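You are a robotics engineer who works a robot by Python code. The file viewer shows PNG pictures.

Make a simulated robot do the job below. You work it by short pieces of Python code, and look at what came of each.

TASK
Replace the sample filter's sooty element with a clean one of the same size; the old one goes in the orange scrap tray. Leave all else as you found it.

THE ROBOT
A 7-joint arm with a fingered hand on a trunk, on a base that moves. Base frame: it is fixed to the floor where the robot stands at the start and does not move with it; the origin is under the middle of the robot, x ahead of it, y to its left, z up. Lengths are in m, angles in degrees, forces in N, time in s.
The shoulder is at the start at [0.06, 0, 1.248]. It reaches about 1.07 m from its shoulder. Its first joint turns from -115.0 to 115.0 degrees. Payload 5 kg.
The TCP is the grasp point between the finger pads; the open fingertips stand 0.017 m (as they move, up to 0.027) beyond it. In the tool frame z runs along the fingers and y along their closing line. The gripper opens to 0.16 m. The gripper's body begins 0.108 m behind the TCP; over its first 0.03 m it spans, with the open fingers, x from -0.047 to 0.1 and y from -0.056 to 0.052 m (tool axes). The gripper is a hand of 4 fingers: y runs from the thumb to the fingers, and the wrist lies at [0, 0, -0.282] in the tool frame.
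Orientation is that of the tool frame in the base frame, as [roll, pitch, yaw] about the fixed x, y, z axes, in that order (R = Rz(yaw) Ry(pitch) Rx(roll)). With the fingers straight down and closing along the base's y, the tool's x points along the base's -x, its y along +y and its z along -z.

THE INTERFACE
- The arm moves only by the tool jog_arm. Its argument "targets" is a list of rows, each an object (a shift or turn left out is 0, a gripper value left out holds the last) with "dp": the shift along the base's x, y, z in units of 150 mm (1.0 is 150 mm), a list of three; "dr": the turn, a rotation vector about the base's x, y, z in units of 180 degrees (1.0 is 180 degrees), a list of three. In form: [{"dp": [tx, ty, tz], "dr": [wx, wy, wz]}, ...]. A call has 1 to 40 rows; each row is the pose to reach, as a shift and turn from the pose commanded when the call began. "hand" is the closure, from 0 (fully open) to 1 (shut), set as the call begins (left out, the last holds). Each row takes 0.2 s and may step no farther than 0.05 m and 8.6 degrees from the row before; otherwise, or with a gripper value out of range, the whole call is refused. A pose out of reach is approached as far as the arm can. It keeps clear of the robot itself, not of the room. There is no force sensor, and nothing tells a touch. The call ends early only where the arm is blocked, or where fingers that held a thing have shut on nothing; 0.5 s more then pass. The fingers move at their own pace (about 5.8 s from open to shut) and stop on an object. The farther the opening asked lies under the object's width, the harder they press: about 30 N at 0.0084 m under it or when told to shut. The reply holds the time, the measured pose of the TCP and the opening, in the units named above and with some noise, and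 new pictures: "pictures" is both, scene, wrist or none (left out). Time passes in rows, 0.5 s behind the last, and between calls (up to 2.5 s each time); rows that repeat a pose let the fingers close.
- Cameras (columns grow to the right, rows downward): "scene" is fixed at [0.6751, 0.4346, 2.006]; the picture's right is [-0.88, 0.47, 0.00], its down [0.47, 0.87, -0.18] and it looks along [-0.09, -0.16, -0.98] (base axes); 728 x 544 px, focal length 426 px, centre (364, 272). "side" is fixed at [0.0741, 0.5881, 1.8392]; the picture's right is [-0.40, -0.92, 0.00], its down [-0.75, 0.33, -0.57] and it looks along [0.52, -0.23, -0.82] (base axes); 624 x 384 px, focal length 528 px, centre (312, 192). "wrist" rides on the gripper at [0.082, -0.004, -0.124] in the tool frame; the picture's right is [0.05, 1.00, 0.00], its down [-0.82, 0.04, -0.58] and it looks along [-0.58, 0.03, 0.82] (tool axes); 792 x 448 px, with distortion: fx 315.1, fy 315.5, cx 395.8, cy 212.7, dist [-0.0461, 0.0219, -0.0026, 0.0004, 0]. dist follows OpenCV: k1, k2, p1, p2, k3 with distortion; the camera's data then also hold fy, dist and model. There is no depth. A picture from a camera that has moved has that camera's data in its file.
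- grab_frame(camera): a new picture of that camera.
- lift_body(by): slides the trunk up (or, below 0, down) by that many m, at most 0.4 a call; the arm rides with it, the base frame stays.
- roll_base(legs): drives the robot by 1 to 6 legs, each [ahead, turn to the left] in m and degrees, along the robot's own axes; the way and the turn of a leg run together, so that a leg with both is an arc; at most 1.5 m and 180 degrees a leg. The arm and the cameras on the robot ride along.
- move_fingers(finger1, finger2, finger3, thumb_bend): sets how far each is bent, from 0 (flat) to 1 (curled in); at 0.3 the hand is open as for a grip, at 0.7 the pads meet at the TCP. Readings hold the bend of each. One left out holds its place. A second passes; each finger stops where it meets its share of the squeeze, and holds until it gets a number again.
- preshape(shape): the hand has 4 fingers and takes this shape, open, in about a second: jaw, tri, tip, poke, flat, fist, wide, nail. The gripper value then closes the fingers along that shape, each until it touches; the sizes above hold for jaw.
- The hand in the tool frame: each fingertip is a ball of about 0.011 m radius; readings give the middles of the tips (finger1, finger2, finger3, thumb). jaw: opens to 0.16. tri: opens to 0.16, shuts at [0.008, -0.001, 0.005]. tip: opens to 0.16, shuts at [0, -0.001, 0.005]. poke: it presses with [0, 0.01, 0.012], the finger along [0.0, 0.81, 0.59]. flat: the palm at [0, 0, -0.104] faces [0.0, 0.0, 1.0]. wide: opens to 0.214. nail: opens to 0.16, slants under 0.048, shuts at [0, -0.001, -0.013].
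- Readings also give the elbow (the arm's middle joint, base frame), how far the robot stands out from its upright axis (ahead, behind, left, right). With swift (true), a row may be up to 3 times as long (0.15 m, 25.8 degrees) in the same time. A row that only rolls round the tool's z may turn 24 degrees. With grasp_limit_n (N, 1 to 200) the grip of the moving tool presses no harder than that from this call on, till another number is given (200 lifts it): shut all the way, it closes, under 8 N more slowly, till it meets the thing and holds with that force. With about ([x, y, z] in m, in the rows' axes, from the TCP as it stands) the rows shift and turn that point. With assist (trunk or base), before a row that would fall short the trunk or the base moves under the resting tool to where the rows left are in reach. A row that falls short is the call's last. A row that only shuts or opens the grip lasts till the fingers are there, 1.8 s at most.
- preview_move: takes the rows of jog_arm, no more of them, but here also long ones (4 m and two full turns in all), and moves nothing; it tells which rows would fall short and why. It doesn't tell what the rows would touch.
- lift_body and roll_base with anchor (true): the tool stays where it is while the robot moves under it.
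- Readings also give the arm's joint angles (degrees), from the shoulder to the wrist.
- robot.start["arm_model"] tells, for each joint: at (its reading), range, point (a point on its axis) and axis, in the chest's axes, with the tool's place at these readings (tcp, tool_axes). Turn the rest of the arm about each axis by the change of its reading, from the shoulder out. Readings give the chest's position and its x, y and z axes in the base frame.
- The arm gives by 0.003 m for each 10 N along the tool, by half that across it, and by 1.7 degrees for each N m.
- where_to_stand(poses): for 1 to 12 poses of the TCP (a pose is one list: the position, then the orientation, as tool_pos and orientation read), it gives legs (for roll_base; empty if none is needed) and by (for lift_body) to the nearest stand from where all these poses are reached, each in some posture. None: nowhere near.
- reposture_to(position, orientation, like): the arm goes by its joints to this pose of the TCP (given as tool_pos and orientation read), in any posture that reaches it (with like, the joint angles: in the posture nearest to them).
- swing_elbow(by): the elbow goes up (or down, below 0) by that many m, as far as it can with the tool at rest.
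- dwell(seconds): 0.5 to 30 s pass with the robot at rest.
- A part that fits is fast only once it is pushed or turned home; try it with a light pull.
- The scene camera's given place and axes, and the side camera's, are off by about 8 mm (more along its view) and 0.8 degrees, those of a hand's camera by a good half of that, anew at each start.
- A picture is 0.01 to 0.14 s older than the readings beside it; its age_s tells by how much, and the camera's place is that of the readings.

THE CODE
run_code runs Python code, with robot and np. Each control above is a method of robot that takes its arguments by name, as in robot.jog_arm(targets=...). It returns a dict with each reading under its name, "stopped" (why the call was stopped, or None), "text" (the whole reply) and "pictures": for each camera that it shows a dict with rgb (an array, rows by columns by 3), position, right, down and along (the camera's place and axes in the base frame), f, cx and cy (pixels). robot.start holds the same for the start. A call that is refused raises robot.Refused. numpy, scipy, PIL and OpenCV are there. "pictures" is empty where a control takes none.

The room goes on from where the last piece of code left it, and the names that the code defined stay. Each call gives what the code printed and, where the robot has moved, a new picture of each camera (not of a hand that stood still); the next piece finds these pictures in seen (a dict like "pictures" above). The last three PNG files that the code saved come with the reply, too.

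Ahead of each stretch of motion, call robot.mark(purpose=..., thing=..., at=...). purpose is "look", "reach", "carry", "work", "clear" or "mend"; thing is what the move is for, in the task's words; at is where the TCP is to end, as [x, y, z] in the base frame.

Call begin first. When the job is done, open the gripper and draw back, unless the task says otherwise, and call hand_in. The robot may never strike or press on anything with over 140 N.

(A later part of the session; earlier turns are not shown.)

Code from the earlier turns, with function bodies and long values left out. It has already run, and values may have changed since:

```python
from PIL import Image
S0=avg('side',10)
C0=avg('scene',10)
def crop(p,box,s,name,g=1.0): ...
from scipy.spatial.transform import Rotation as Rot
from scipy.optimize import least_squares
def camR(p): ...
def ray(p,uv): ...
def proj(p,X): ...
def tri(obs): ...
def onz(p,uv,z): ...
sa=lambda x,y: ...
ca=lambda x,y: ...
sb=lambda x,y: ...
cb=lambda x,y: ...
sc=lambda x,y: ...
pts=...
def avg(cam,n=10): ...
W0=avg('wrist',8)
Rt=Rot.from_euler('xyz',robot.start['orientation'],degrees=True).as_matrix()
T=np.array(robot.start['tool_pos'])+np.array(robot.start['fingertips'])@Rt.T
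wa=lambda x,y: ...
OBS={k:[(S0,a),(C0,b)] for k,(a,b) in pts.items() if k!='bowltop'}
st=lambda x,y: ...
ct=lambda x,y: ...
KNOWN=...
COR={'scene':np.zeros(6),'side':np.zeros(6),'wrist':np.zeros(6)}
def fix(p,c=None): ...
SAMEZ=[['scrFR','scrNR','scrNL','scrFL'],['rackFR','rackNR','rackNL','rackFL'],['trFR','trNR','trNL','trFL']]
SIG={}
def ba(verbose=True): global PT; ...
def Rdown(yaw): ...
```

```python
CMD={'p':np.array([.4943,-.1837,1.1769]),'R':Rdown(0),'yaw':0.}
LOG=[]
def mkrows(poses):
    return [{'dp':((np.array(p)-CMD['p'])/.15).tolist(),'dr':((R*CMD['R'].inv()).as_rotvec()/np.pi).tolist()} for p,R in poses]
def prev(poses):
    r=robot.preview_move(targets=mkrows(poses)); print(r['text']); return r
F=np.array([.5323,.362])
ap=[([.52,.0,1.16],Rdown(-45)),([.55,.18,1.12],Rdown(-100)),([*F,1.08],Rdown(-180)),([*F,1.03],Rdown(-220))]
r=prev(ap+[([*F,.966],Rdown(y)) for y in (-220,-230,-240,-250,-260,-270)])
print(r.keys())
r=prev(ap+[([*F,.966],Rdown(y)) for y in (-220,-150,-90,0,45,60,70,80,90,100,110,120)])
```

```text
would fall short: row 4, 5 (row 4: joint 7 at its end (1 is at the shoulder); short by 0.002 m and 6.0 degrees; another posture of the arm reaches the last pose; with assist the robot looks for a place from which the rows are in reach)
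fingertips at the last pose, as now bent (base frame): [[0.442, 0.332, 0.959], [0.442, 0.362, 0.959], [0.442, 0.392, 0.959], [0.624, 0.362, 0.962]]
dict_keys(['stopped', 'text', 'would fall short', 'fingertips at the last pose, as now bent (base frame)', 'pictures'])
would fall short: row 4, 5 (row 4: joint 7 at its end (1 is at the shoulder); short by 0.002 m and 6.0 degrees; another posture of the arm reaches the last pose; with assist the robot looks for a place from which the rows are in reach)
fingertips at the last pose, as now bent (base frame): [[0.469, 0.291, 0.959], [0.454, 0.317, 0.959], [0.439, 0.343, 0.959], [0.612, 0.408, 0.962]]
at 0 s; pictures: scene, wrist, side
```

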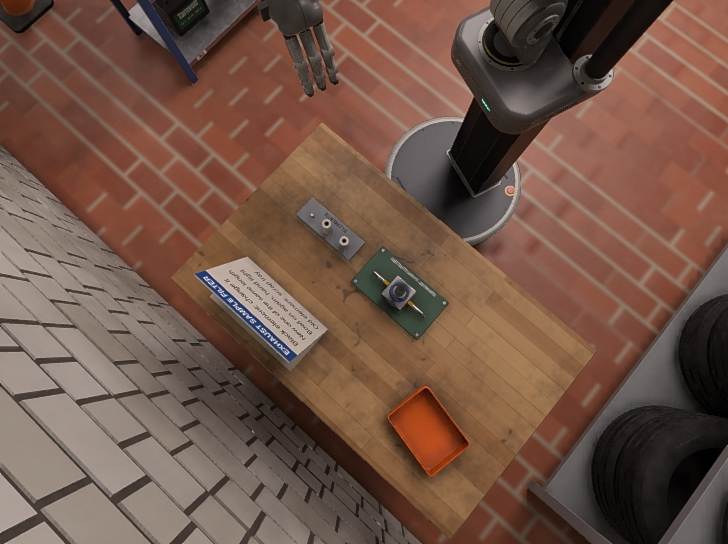

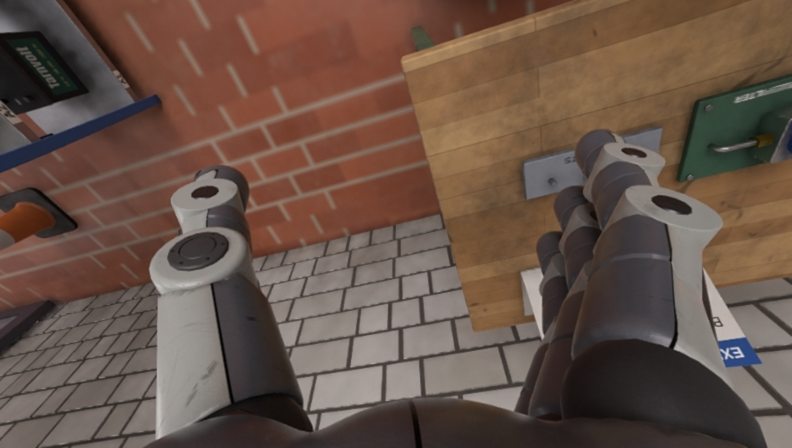

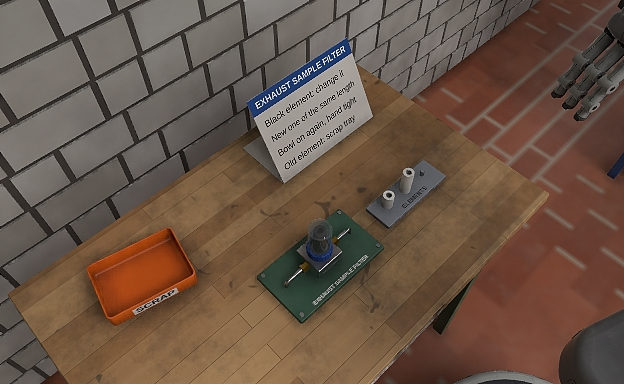

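```python
def mkrows(poses):
    rows=[];last=np.zeros(3)
    for p,R in poses:
        v=(R*CMD['R'].inv()).as_rotvec();n=np.linalg.norm(v)
        if n>1e-6:
            w=v-2*np.pi*v/n
            if np.linalg.norm(w-last)<np.linalg.norm(v-last): v=w
        last=v
        rows.append({'dp':((np.array(p)-CMD['p'])/.15).tolist(),'dr':(v/np.pi).tolist()})
    return rows
ap=[([.52,.0,1.16],Rdown(-45)),([.55,.18,1.12],Rdown(-100)),([*F,1.08],Rdown(-160)),([*F,.966],Rdown(-170))]
r=prev(ap+[([*F,.966],Rdown(y)) for y in (-190,-200,-210,-220,-230,-240,-250,-260,-270)])
r=prev(ap+[([*F,.966],Rdown(y)) for y in (-90,0,60,70,80,90,100,110,120,130,140,150,160)])
```

```text
every row is in reach
fingertips at the last pose, as now bent (base frame): [[0.442, 0.332, 0.959], [0.442, 0.362, 0.959], [0.442, 0.392, 0.959], [0.624, 0.362, 0.962]]
would fall short: row 16, 17 (row 16: joint 7 at its end (1 is at the shoulder); short by 0.0 m and 11.0 degrees; another posture of the arm reaches the last pose; with assist the robot looks for a place from which the rows are in reach)
fingertips at the last pose, as now bent (base frame): [[0.53, 0.267, 0.959], [0.502, 0.278, 0.959], [0.473, 0.288, 0.959], [0.564, 0.449, 0.962]]
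at 0 s; pictures: scene, wrist, side
```

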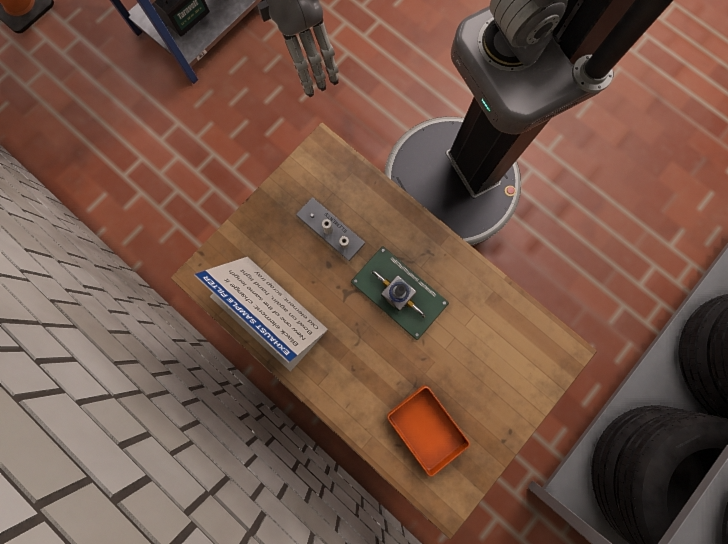

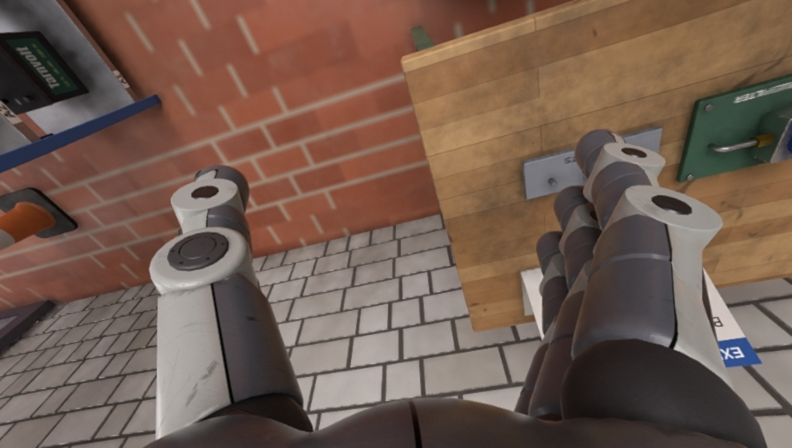

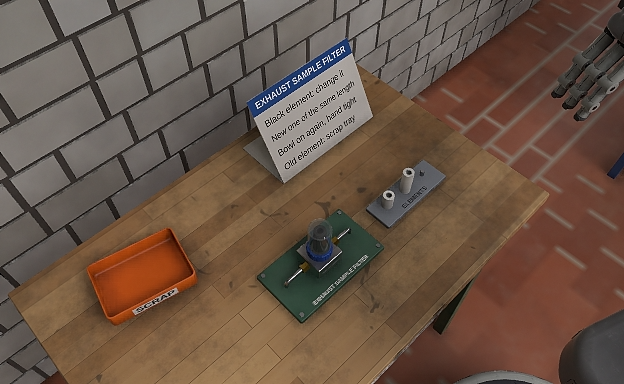

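```python
from scipy.interpolate import PchipInterpolator
def pose_of(q):
    return q[:3],Rot.from_rotvec(np.radians([q[4],q[5],0]))*Rdown(q[3])
CMD['q']=np.r_[CMD['p'],0,0,0]
def full(w): return np.r_[w,np.zeros(6-len(w))]
def plan(wps,v=.035,w=8.0,ease=True):
    Q=np.array([CMD['q']]+[full(a) for a in wps]);d=np.diff(Q,axis=0)
    cost=lambda d:np.maximum(np.linalg.norm(d[:,:3],axis=1)/v,np.linalg.norm(d[:,3:],axis=1)/w)
    t=np.r_[0,np.cumsum(cost(d)+1e-6)];sp=PchipInterpolator(t,Q)
    tt=np.linspace(0,t[-1],800);s=np.r_[0,np.cumsum(cost(np.diff(sp(tt),axis=0)))];L=s[-1]
    n=max(1,int(np.ceil(L)))
    while True:
        k=np.ones(n)
        if ease and n>=3: k[0]=k[-1]=.5
        if k.sum()>=L: break
        n+=1
    return list(sp(np.interp(np.cumsum(k)/k.sum()*L,s,tt)))
def show(r):
    print({k:r[k] for k in ['stopped','time','tool_pos','orientation','opening','bend','joint angles','chest position']}); print('tips',r['fingertips'])
def run(qs,**kw):
    global LAST
    r=robot.jog_arm(targets=mkrows([pose_of(q) for q in qs]),**kw)
    CMD['q']=np.array(qs[-1]);CMD['p'],CMD['R']=pose_of(CMD['q'])
    LAST=r;LOG.append((CMD['q'].copy(),{k:v for k,v in r.items() if k!='pictures'}))
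    print(len(qs),'rows; cmd',CMD['q']);show(r)
    e=(Rot.from_euler('xyz',r['orientation'],degrees=True)*CMD['R'].inv()).as_rotvec(degrees=True)
    print('err mm',np.round((np.array(r['tool_pos'])-CMD['p'])*1000,1),'deg',np.round(e,2))
    if r['stopped']: print(r['text'])
    return r
robot.mark(purpose='reach',thing='filter bowl',at=[.532,.362,.966])
r=run(plan([[.55,.20,1.10,-90]]))
print(r['text'])
W1=avg('wrist',6)
if not r['stopped']:
    r=run(plan([[.535,.345,1.07,-160],[*F,1.045,-200]]),hand=.3)
    W2=avg('wrist',6);S2=avg('side',6);C2=avg('scene',6)
    crop(W1,(0,0,792,448),2,'a.png',.8);crop(W2,(0,0,792,448),2,'b.png',.8)
```

```text
13 rows; cmd [  0.55   0.2    1.1  -90.     0.     0.  ]
{'stopped': None, 'time': 3.1, 'tool_pos': [0.5505, 0.2002, 1.0982], 'orientation': [-179.7, 0.2, 90.0], 'opening': 0.16, 'bend': [0.3, 0.3, 0.3, 0.3], 'joint angles': [-39.6, 25.5, -21.5, 102.8, -6.0, 63.4, -3.9], 'chest position': [0.0008, -0.0, 1.2491]}
tips [[0.0293, 0.0898, 0.0058], [0.0004, 0.0899, 0.0059], [-0.0303, 0.0898, 0.0057], [0.0005, -0.0918, 0.0043]]
err mm [ 0.5  0.2 -1.8] deg [-0.2  0.3 -0. ]
time: 3.1
tool_pos: [0.5505, 0.2002, 1.0982]
orientation: [-179.7, 0.2, 90.0]
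opening: 0.16
shape: jaw
bend: [0.3, 0.3, 0.3, 0.3]
fingertips: [[0.0293, 0.0898, 0.0058], [0.0004, 0.0899, 0.0059], [-0.0303, 0.0898, 0.0057], [0.0005, -0.0918, 0.0043]]
joint angles: [-39.6, 25.5, -21.5, 102.8, -6.0, 63.4, -3.9]
elbow: [0.2256, 0.117, 1.5801]
joints allow a turn about the tool's z of: [270.0, -200.0]
trunk travel left (down, up): [-0.857, 0.133]
robot x, y, heading: [-0.0021, -0.0001, -0.1]
stands out: [0.653, 0.302, 0.345, 0.345]
chest position: [0.0008, -0.0, 1.2491]
chest axes: [[1.0, 0.0, 0.0], [0.0, 1.0, 0.0], [0.0, 0.0, 1.0]]
15 rows; cmd [   0.5323    0.362     1.045  -200.        0.        0.    ]
{'stopped': None, 'time': 6.6, 'tool_pos': [0.5329, 0.361, 1.0452], 'orientation': [179.8, -0.1, -20.1], 'opening': 0.1122, 'bend': [0.42, 0.42, 0.42, 0.42], 'joint angles': [-67.8, 44.3, -43.8, 91.7, 15.5, 68.7, 104.7], 'chest position': [0.001, -0.0, 1.2491]}
tips [[0.0305, 0.0665, 0.0063], [0.0, 0.0665, 0.0062], [-0.0296, 0.0658, 0.0068], [-0.0005, -0.0684, 0.0045]]
err mm [ 0.6 -1.   0.2] deg [-0.22 -0.03 -0.1 ]
at 7 s; pictures: scene, wrist, side, a.png, b.png
```

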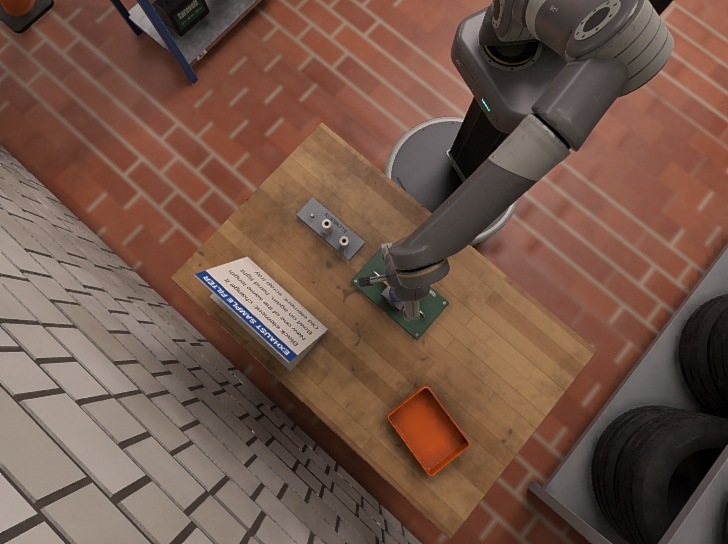

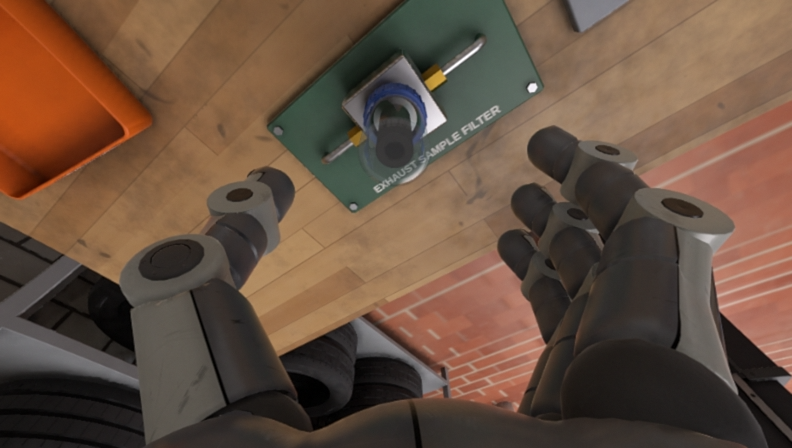

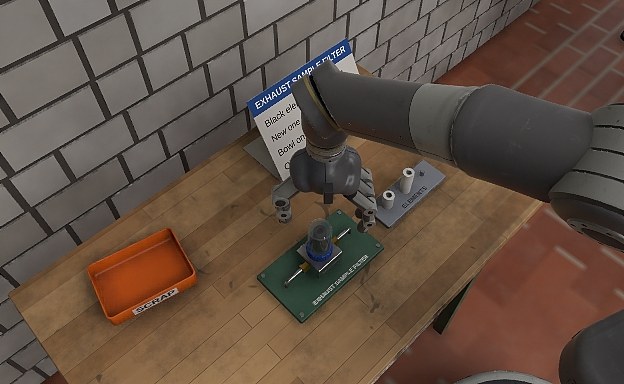

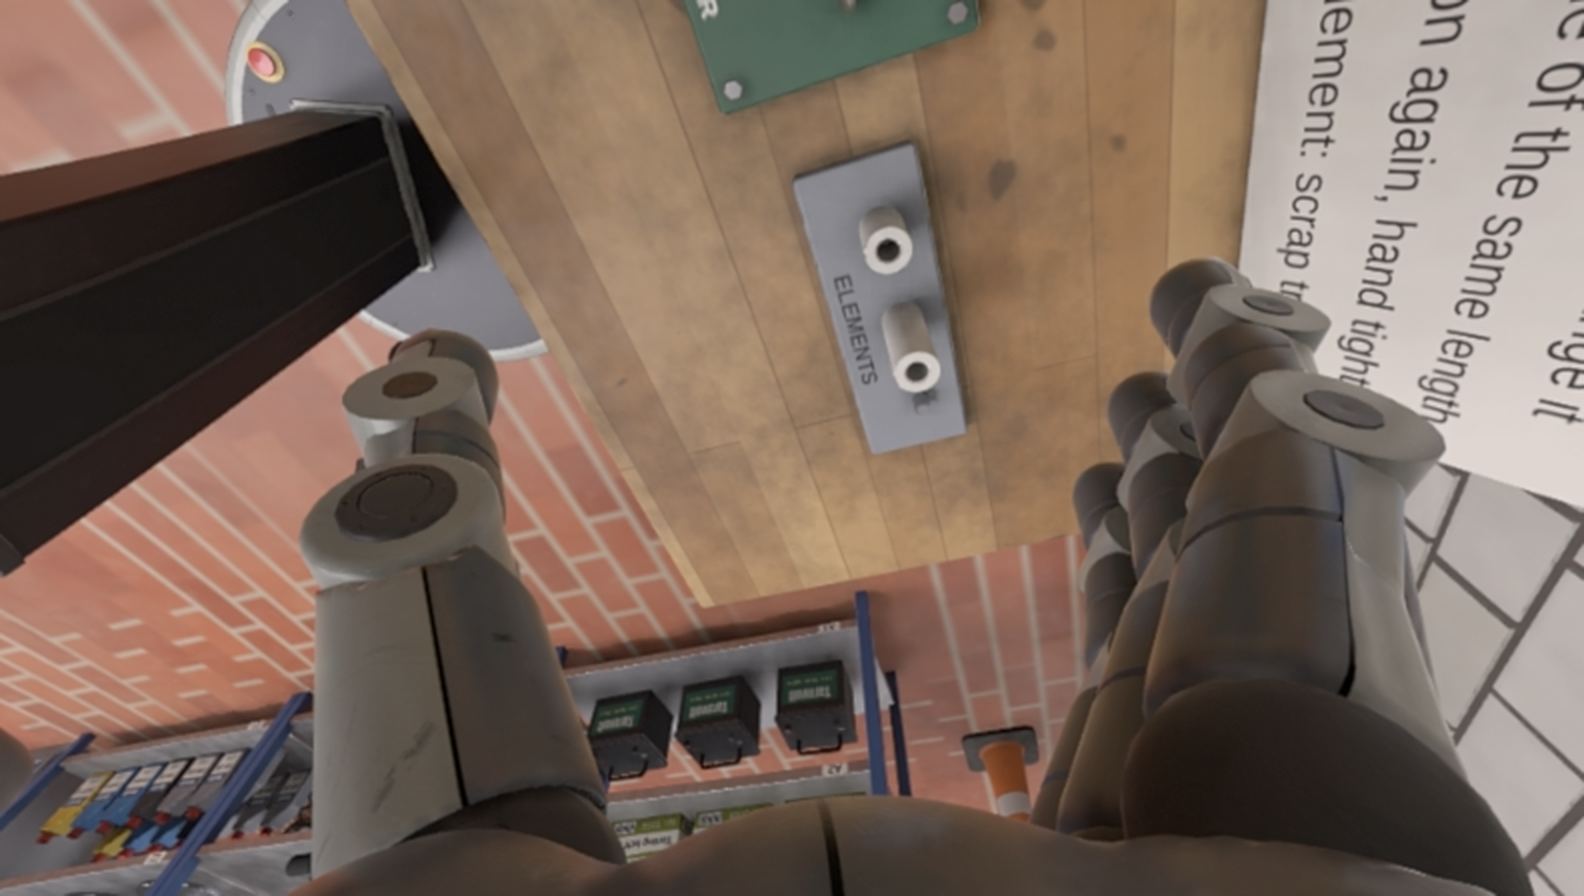

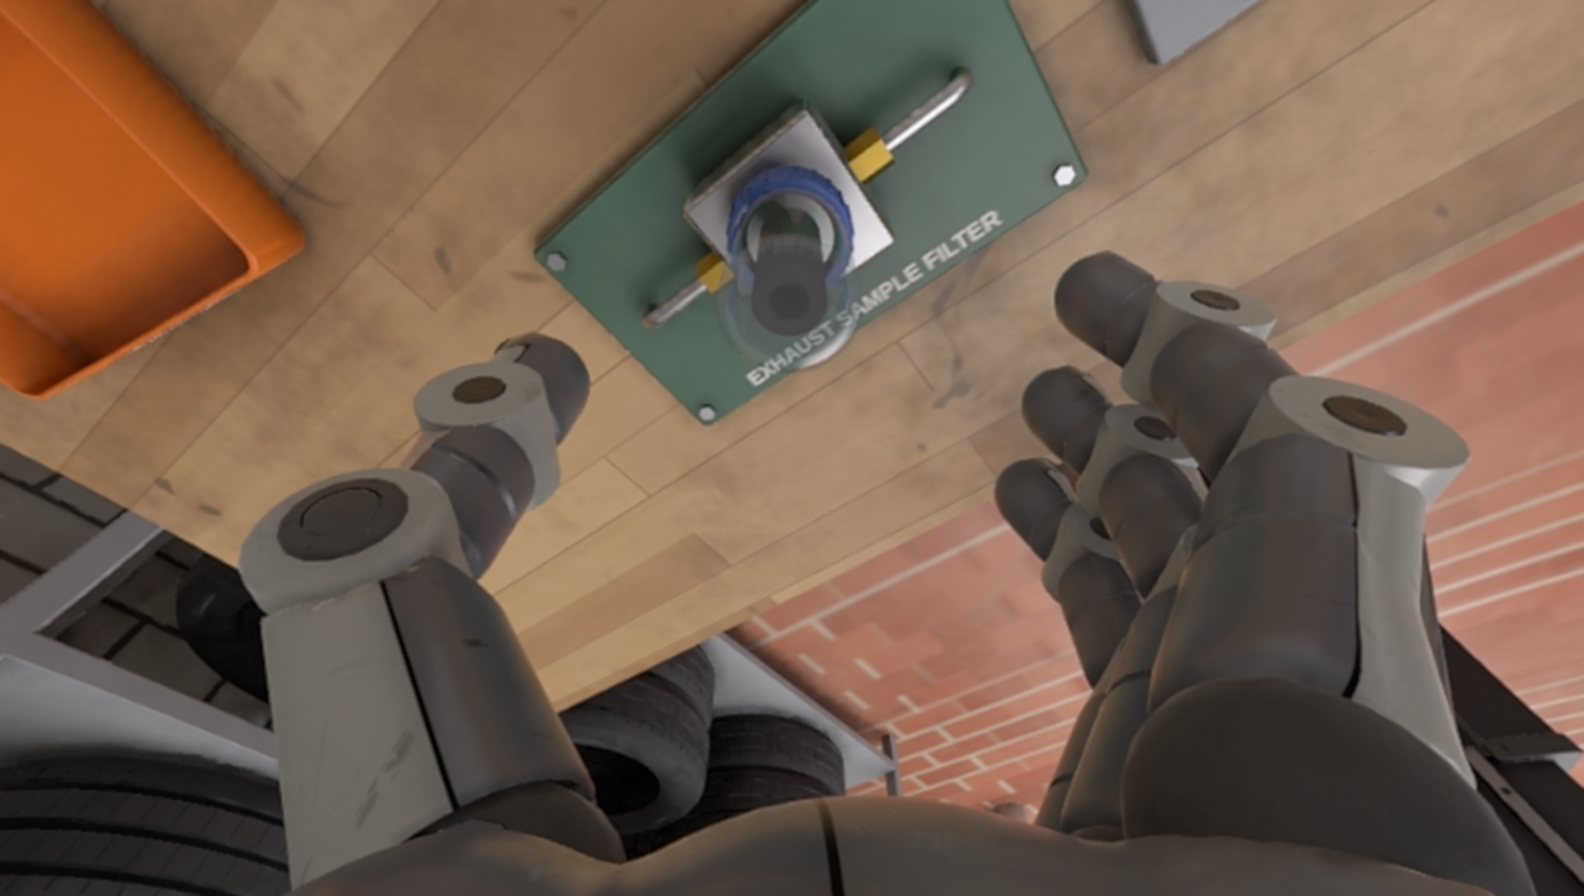

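```python
crop(W1,(340,0,510,240),5,'a.png',.8);crop(W2,(260,0,600,220),5,'b.png',.7);crop(W2,(335,45,455,195),8,'c.png',.6)
def toolfromcam(p,lg):
    q=lg[0];pp,R=pose_of(q);print(R.inv().apply(p['position']-pp),(R.inv()*Rot.from_matrix(camR(p))).as_rotvec(degrees=True))
toolfromcam(W0,(np.array([.4943,-.1837,1.1769,0,0,0]),));toolfromcam(W1,LOG[0]);toolfromcam(W2,LOG[1]);toolfromcam(seen['wrist'],LOG[1]);print(W2['sd']);print(LAST['text'])
```

```text
[ 0.0814 -0.0051 -0.123 ] [-28.1722 -26.6423  84.09  ]
[ 0.0829 -0.0031 -0.1242] [-27.9986 -27.1191  83.9658]
[ 0.0803 -0.0039 -0.1242] [-28.4529 -26.6264  84.1491]
[ 0.0803 -0.0039 -0.1242] [-28.4529 -26.6264  84.1491]
[0. 0. 0.]
time: 6.6
tool_pos: [0.5329, 0.361, 1.0452]
orientation: [179.8, -0.1, -20.1]
opening: 0.1122
shape: jaw
bend: [0.42, 0.42, 0.42, 0.42]
fingertips: [[0.0305, 0.0665, 0.0063], [0.0, 0.0665, 0.0062], [-0.0296, 0.0658, 0.0068], [-0.0005, -0.0684, 0.0045]]
joint angles: [-67.8, 44.3, -43.8, 91.7, 15.5, 68.7, 104.7]
elbow: [0.1953, 0.2591, 1.5042]
joints allow a turn about the tool's z of: [130.0, -320.0]
trunk travel left (down, up): [-0.857, 0.133]
robot x, y, heading: [-0.0021, -0.0001, -0.1]
stands out: [0.637, 0.302, 0.458, 0.345]
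chest position: [0.001, -0.0, 1.2491]
chest axes: [[1.0, 0.0, -0.0002], [0.0, 1.0, 0.0], [0.0002, 0.0, 1.0]]
at 7 s; pictures: a.png, b.png, c.png
```

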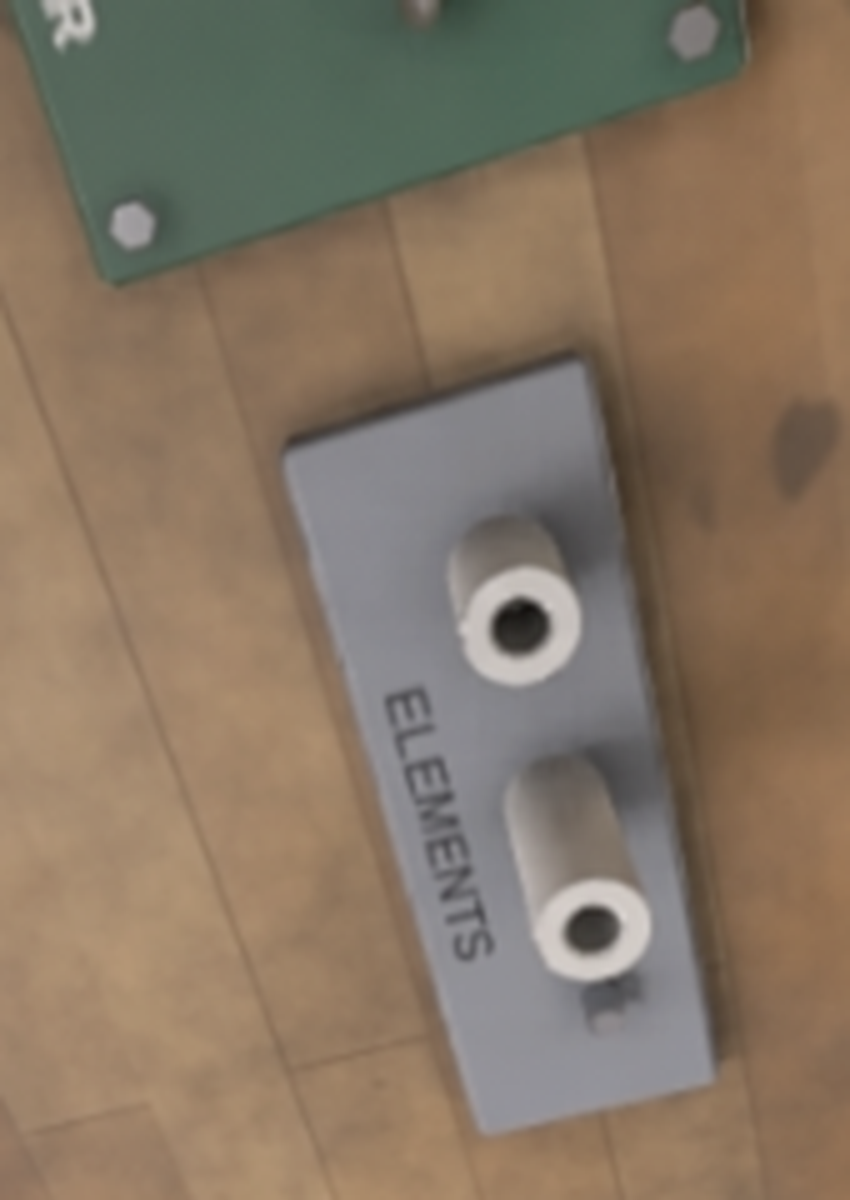

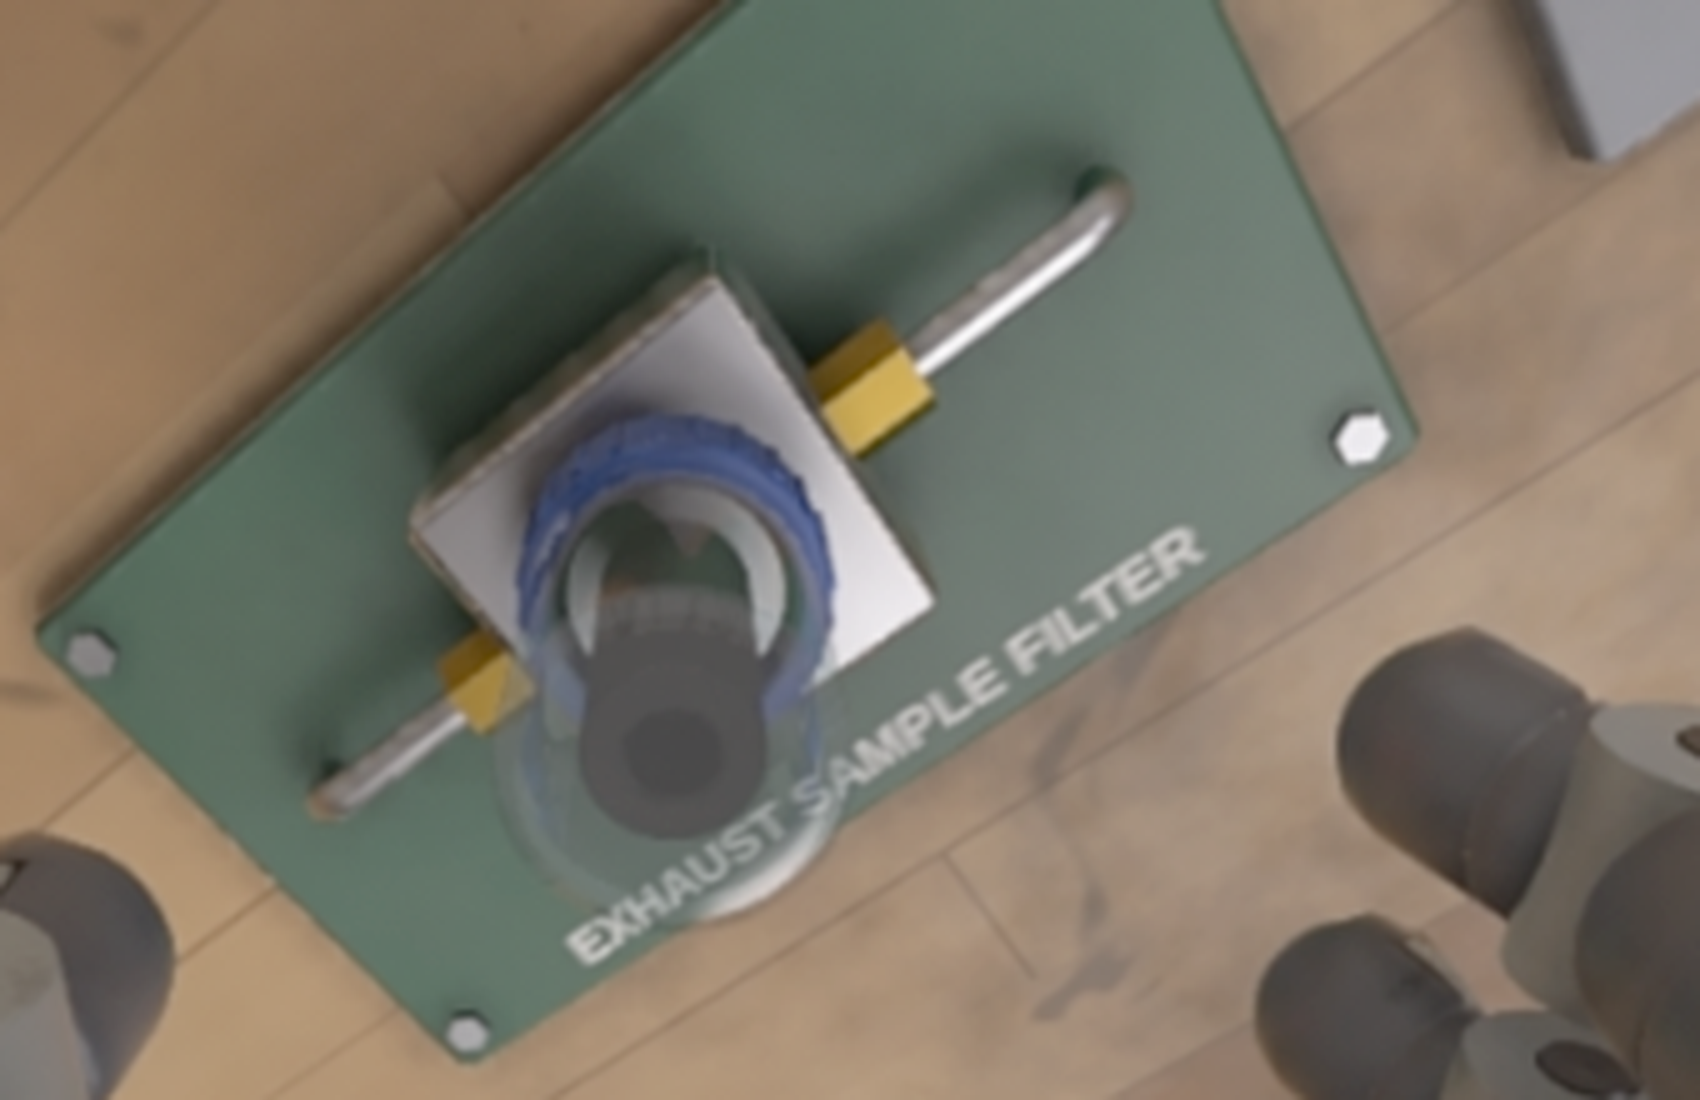

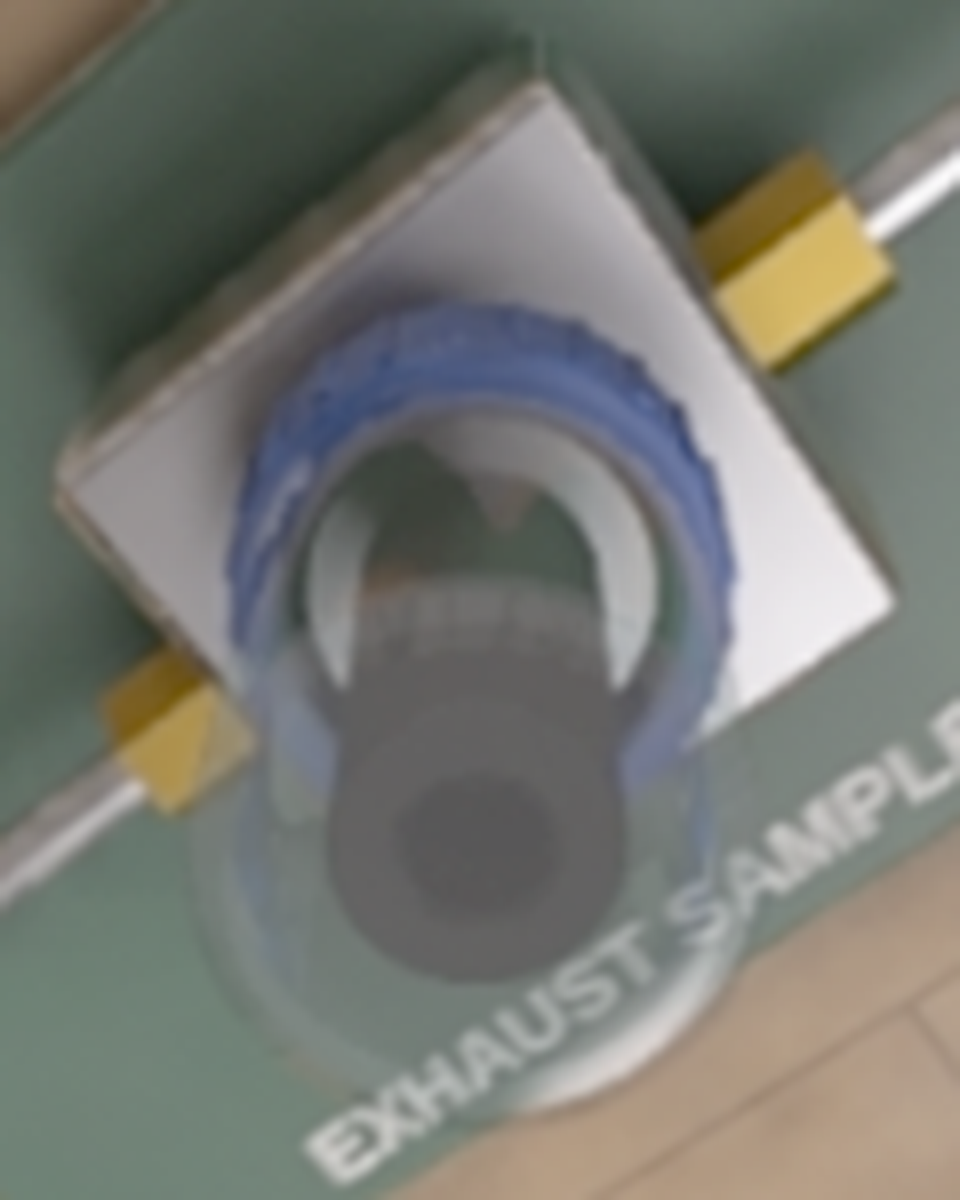

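```python
AM=robot.start['arm_model']
def fk(r):
    q=np.radians(np.array(r['joint angles'])-AM['at']);p=np.array(AM['tcp']);R=Rot.from_matrix(np.array(AM['tool_axes']).T)
    for i in range(6,-1,-1):
        a=np.array(AM['axis'][i]);a/=np.linalg.norm(a);Q=Rot.from_rotvec(a*q[i]);o=np.array(AM['point'][i]);p=o+Q.apply(p-o);R=Q*R
    Cq=Rot.from_matrix(np.array(r['chest axes']).T)
    return np.array(r['chest position'])+Cq.apply(p),Cq*R
for q,r in [(np.array([.4943,-.1837,1.1769,0,0,0]),robot.start)]+LOG:
    p,R=fk(r);pc,Rc=pose_of(q);print((p-pc)*1000,(R*Rc.inv()).as_rotvec(degrees=True))
for W,r in [(W0,robot.start),(W1,LOG[0][1]),(W2,LOG[1][1])]:
    R=Rot.from_euler('xyz',r['orientation'],degrees=True);print(R.inv().apply(W['position']-r['tool_pos']),(R.inv()*Rot.from_matrix(camR(W))).as_rotvec(degrees=True))
```

```text
[1.0124 0.1581 0.7678] [ 0.0511 -0.0338  0.0158]
[ 1.6899  1.156  -0.0687] [-0.1626  0.2972  0.1189]
[ 0.1273 -1.0327  0.5635] [-0.2395  0.1261 -0.0217]
[ 0.0809 -0.0061 -0.1232] [-28.0175 -26.6346  84.0792]
[ 0.0823 -0.0043 -0.1263] [-28.086  -26.7466  84.0915]
[ 0.0796 -0.0043 -0.1239] [-28.3864 -26.8173  83.9748]
at 7 s; pictures: none, as the robot has not moved
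```

```python
for W,r in [(W0,robot.start),(W1,LOG[0][1]),(W2,LOG[1][1])]:
    p,R=fk(r);print(R.inv().apply(W['position']-p),(R.inv()*Rot.from_matrix(camR(W))).as_rotvec(degrees=True))
w1=lambda x,y:(340+x/5,y/5);w2=lambda x,y:(260+x/5,y/5);w2c=lambda x,y:(335+x/8,45+y/8)
for k,uv in {'scrNR':w1(132,225),'scrFR':w1(694,33),'rackNL':w1(284,458),'rackFL':w1(586,362),'rackFR':w1(716,1078),'rackNR':w1(484,1136),'short':w1(521,626),'long':w1(593,929)}.items(): OBS[k].append((W1,uv))
for k,uv in {'scrNR':w2(1363,438),'scrFL':w2(91,655),'scrNL':w2(467,1033),'rackNL':w2(1606,163),'old':w2c(478,843),'blkNR':w2c(900,604),'blkFL':w2c(56,490)}.items(): OBS[k].append((W2,uv))
OBS['tabNR']=[(S0,(549,194)),(C0,(321.3,123)),(W1,(351,303.5))]
SIG.update(blkNR=3,blkFL=3,old=1)
def ba(verbose=True):
    global PT
    names=list(OBS);cams=['scene','side','wrist']
    WP={}
    for k in names:
        for p,uv in OBS[k]:
            if p['cam']=='wrist': WP[id(p)]=p
    ids=list(WP);n0=18+6*len(ids)
    x0=np.r_[np.concatenate([COR[c] for c in cams]),np.zeros(6*len(ids)),np.concatenate([tri([(fix(p),uv) for p,uv in OBS[k]])[0] for k in names])]
    pr=np.r_[[.005,.005,.008],[np.radians(.5)]*3,[.005,.005,.008],[np.radians(.5)]*3,[.003,.003,.005],[np.radians(.3)]*3,np.tile(np.r_[[PN[0]]*3,[np.radians(PN[1])]*3],len(ids))]
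    def f(x):
        c=dict(zip(cams,x[:18].reshape(3,6)));e=dict(zip(ids,x[18:n0].reshape(-1,6)));X=dict(zip(names,x[n0:].reshape(-1,3)));r=[x[:n0]/pr];cache={}
        def g(p):
            if id(p) not in cache: cache[id(p)]=fix(p,c[p['cam']]+e.get(id(p),0))
            return cache[id(p)]
        for k in names:
            for p,uv in OBS[k]: r.append((proj(g(p),X[k])-uv)/((.4 if p['cam']=='wrist' else .3)*SIG.get(k,1)))
        for p,uv,Y,s in KNOWN: r.append((proj(g(p),Y)-uv)/s)
        for G in SAMEZ:
            z=np.array([X[k][2] for k in G]);r.append((z-z.mean())/.0003)
        return np.concatenate(r)
    s=least_squares(f,x0,loss='soft_l1',f_scale=2,x_scale=.005)
    for c,v in zip(cams,s.x[:18].reshape(3,6)): COR[c]=v;print(c,v[:3],np.degrees(v[3:]))
    for i,v in zip(ids,s.x[18:n0].reshape(-1,6)): WP[i]['e']=v;print(' pic',v[:3]*1000,np.degrees(v[3:]))
    PT=dict(zip(names,s.x[n0:].reshape(-1,3)));sd=np.sqrt(np.diag(np.linalg.inv(s.jac.T@s.jac)))[n0:].reshape(-1,3)
    if verbose:
        for k,e in zip(names,sd): print(k,PT[k],'+-',np.round(e*1000,1),[tuple(np.round(proj(fx(p),PT[k])-uv,1).tolist()) for p,uv in OBS[k]])
    print('plate centre',np.mean([PT[k] for k in SAMEZ[0]],0))
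def fx(p): return fix(p,COR[p['cam']]+p.get('e',0))
PN=(.0005,.1)
ba()
```

```text
[ 0.0823 -0.0051 -0.1223] [-28.1036 -26.6569  84.0964]
[ 0.0814 -0.0053 -0.1245] [-28.0912 -26.8146  84.1984]
[ 0.0798 -0.0043 -0.1237] [-28.2163 -26.7823  84.0556]
scene [-0.0006  0.0083 -0.0134] [-0.7161  0.0481  0.1824]
side [-0.0001  0.0031 -0.0002] [0.2995 0.2338 0.0247]
wrist [-0.0041 -0.0011 -0.0087] [ 0.1145 -0.2109 -0.2775]
 pic [ 0.0496 -0.0907 -0.131 ] [ 0.0104  0.0542 -0.0006]
 pic [-0.174   0.1076  0.1259] [-0.0201 -0.0412 -0.0187]
 pic [ 0.0278 -0.0472 -0.0609] [ 0.0223 -0.0346 -0.0088]
scrFR [0.6172 0.2809 0.876 ] +- [0.7 0.7 2.6] [(0.1, -0.1), (0.3, 0.1), (-0.3, 0.1), (-0.1, -0.1)]
scrNR [0.5108 0.2418 0.8759] +- [0.7 0.6 2.6] [(0.2, 0.2), (0.0, 0.1), (0.2, 0.0), (0.3, 0.3), (-0.1, 0.1)]
scrNL [0.4359 0.447  0.8759] +- [1.1 1.1 2.6] [(-0.1, -0.0), (0.0, -0.2), (-0.1, -0.0)]
scrFL [0.5421 0.4855 0.8759] +- [1.  1.2 2.6] [(0.2, -0.2), (0.3, 0.1), (-0.1, -0.0)]
long [0.6156 0.119  0.936 ] +- [0.8 1.  2.7] [(0.0, 0.1), (0.1, 0.2), (0.1, 0.2)]
short [0.595  0.1752 0.9093] +- [0.7 0.9 2.9] [(-0.1, 0.1), (0.2, 0.2), (0.1, 0.3)]
peg [0.6362 0.0629 0.8848] +- [1.1 1.  2.8] [(0.1, -0.1), (0.3, 0.2), (-0.2, 0.1)]
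rackFR [0.6743 0.036  0.8713] +- [0.8 0.8 2.5] [(-0.1, -0.0), (0.1, -0.3), (0.2, 0.0), (0.1, 0.1)]
rackNR [0.6114 0.0122 0.8715] +- [0.7 0.8 2.5] [(0.0, -0.1), (-0.2, 0.2), (-0.1, -0.2), (-0.1, -0.2)]
rackNL [0.5437 0.1976 0.8715] +- [0.6 0.6 2.5] [(0.3, -0.0), (-0.2, -0.2), (0.0, -0.1), (0.0, -0.5), (0.0, -0.1)]
rackFL [0.6063 0.2206 0.8714] +- [0.7 0.7 2.5] [(-0.4, -0.4), (-0.4, -0.3), (-0.6, -0.1)]
blkNL [0.4914 0.3858 0.9043] +- [1.1 1.  2.9] [(-0.0, 0.0), (-0.0, -0.0)]
blkNR [0.5139 0.3246 0.9047] +- [1.2 1.1 3.6] [(-0.1, 0.1), (-0.2, 0.1), (0.1, 0.1)]
blkFL [0.5531 0.4083 0.9055] +- [1.2 1.3 3.6] [(0.3, 0.0), (0.6, -0.5), (-0.4, -0.4)]
old [0.5342 0.3662 0.9838] +- [0.8 0.9 2.2] [(-0.2, 0.0), (-0.0, 0.2), (0.2, 0.1)]
tabNR [ 0.4811 -0.1826  0.8592] +- [2.5 5.7 7. ] [(0.3, -0.3), (0.6, -0.1), (0.6, -0.4)]
signTR [0.9465 0.1106 1.0447] +- [2.4 1.9 4. ] [(0.2, -0.0), (0.0, 0.2)]
signTL [0.843  0.3954 1.0487] +- [1.7 1.5 3. ] [(0.5, 1.2), (-1.5, 0.3), (0.5, 0.2)]
trFR [0.7109 0.6286 0.8991] +- [1.5 1.8 3.2] [(-0.1, 0.1), (-0.1, -0.1)]
trNR [0.5899 0.6102 0.8991] +- [1.4 1.7 3.2] [(-0.2, -0.2), (0.2, -0.3)]
trNL [0.5648 0.7812 0.8992] +- [1.8 2.3 3.2] [(0.1, 0.2), (-0.2, 0.2)]
trFL [0.6848 0.7997 0.8991] +- [1.8 2.4 3.3] [(-0.0, -0.1), (0.1, -0.0)]
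plate centre [0.5265 0.3638 0.8759]
at 7 s; pictures: none, as the robot has not moved
```

```python
from PIL import ImageDraw
def circ(c,r,n=[0,0,1],N=60):
    n=np.array(n,float);n/=np.linalg.norm(n);a=np.cross(n,[1,0,0] if abs(n[0])<.9 else [0,1,0]);a/=np.linalg.norm(a);b=np.cross(n,a)
    t=np.linspace(0,2*np.pi,N);return np.array(c)+r*(np.outer(np.cos(t),a)+np.outer(np.sin(t),b))
def over(p,box,s,name,curves,g=.7,cam=None):
    a=(255*(p['rgb']/255.)**g).astype(np.uint8);im=Image.fromarray(a).crop(box);im=im.resize((im.width*s,im.height*s),Image.LANCZOS);d=ImageDraw.Draw(im)
    q=cam or fx(p)
    for i,c in enumerate(curves):
        uv=(np.atleast_2d(proj(q,c))-box[:2])*s
        for u,v in uv: d.ellipse([u-1,v-1,u+1,v+1],fill=['red','lime','yellow','cyan','magenta'][i%5])
    im.save(name)
def tips(lg):
    p,R=pose_of(lg[0]);return p+R.apply(lg[1]['fingertips'])
def balls(p,lg): return [circ(t,.011,t-fx(p)['position']) for t in tips(lg)]
over(W2,(180,100,680,300),3,'a.png',balls(W2,LOG[1]));over(W1,(180,100,680,300),3,'b.png',balls(W1,LOG[0]))
over(S2,(260,160,400,290),8,'c.png',balls(S2,LOG[1]))
```

```text
at 7 s; pictures: a.png, b.png, c.png
```

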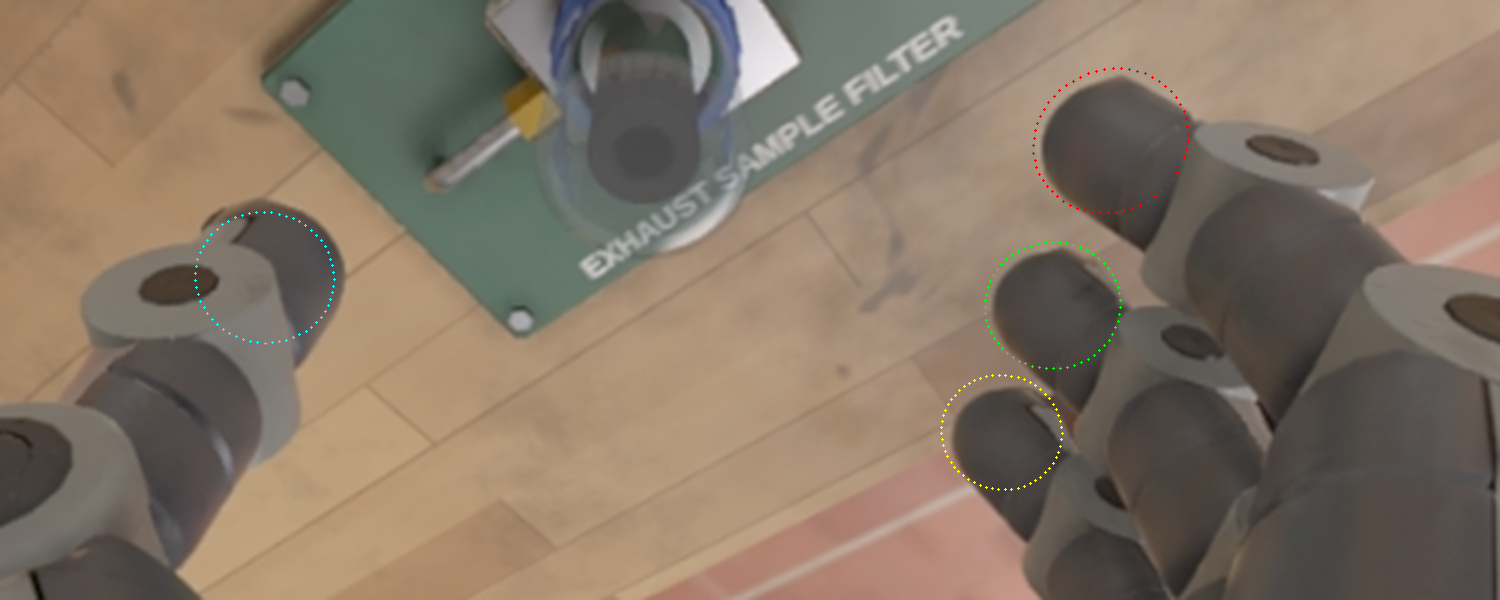

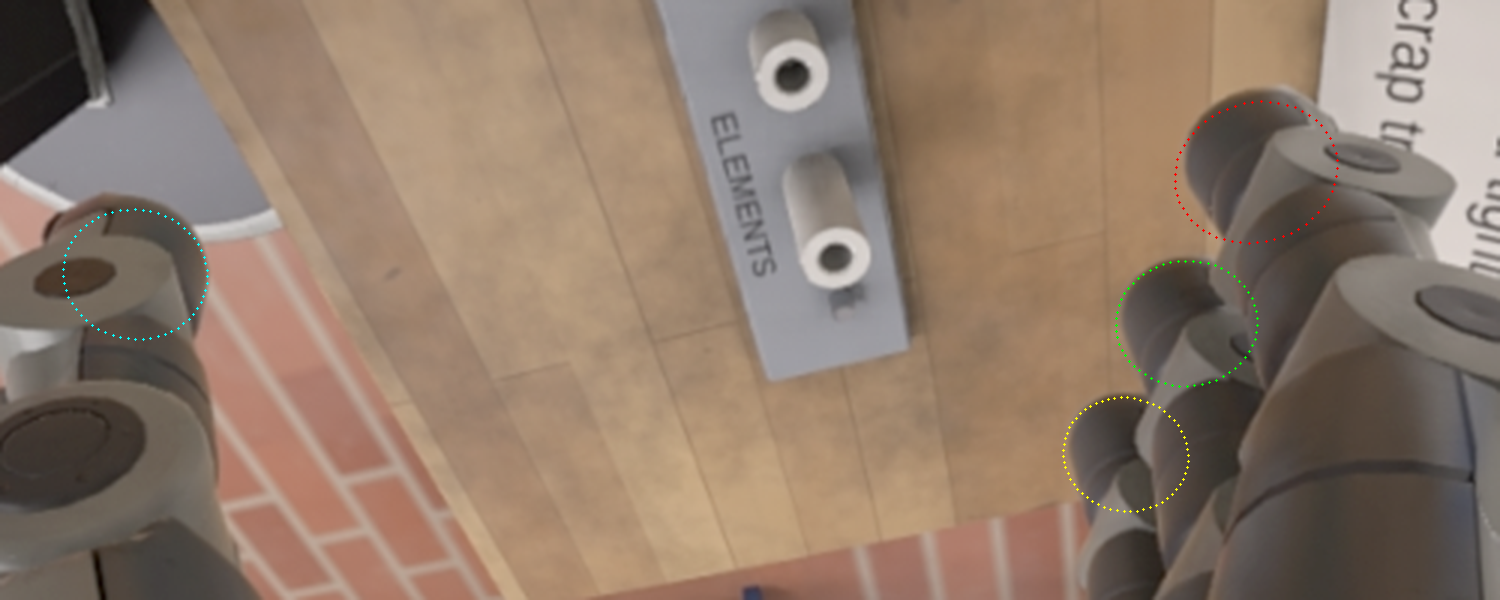

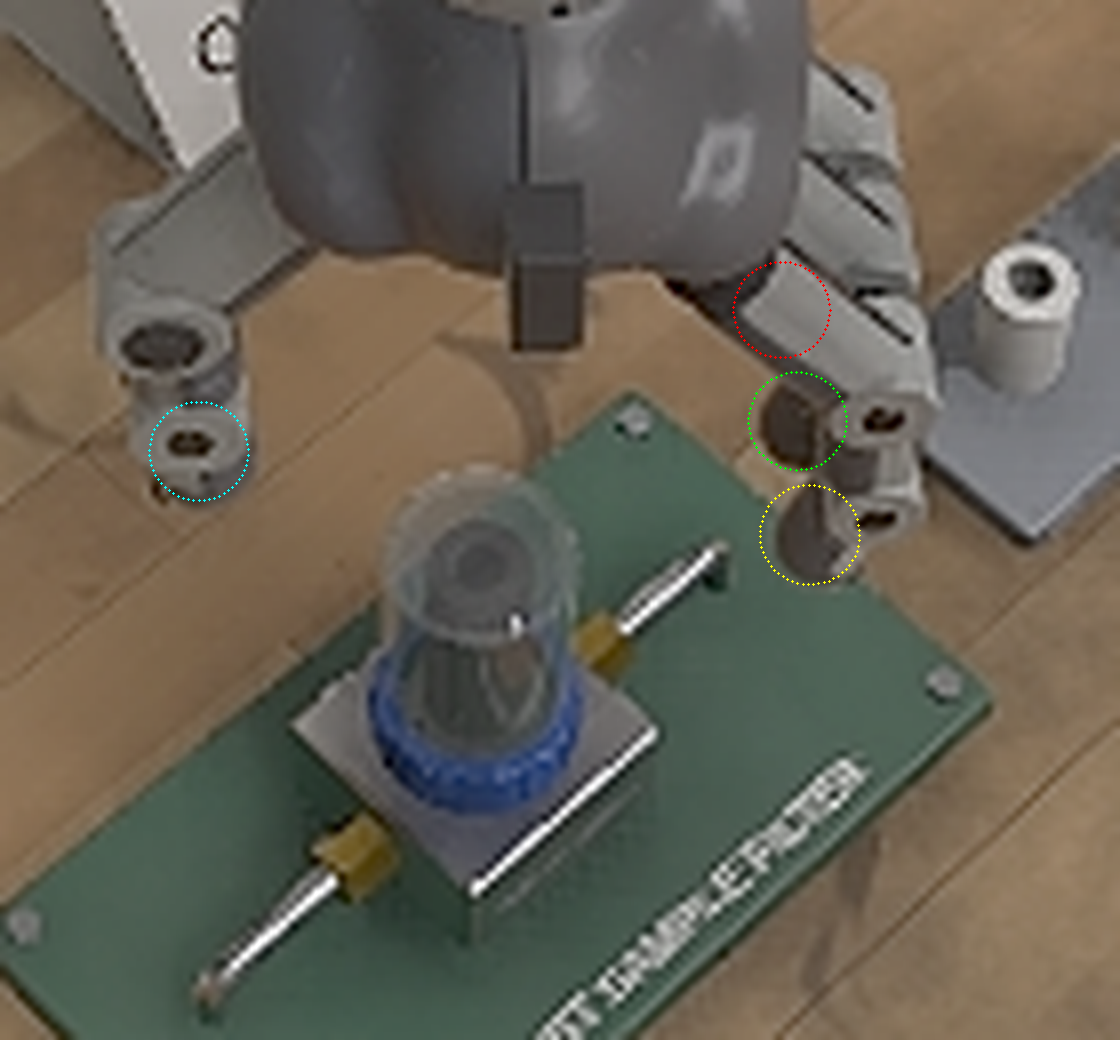

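```python
F=np.array([.5340,.3663])
robot.mark(purpose='reach',thing='filter bowl',at=[*F,.962])
r=run(plan([[*F,1.015,-206],[*F,.962,-215]],v=.02),hand=.55)
W3=avg('wrist',6)
over(W3,(200,0,620,400),3,'a.png',[circ([*F,.9838],.0125),circ([*F,.991],.023),circ([*F,.905],.0265),[PT[k] for k in SAMEZ[0]]])
```

```text
6 rows; cmd [   0.534     0.3663    0.962  -215.        0.        0.    ]
{'stopped': None, 'time': 8.3, 'tool_pos': [0.5358, 0.3664, 0.9607], 'orientation': [179.8, -0.2, -35.0], 'opening': 0.0712, 'bend': [0.52, 0.52, 0.52, 0.52], 'joint angles': [-67.3, 53.3, -43.2, 91.6, 26.3, 62.1, 116.8], 'chest position': [0.001, 0.0002, 1.2491]}
tips [[0.0303, 0.0466, 0.0064], [0.0006, 0.0452, 0.0061], [-0.03, 0.046, 0.0056], [0.0003, -0.0487, 0.0033]]
err mm [ 1.8  0.1 -1.3] deg [-0.28 -0.05 -0.  ]
at 8 s; pictures: scene, wrist, side, a.png
```

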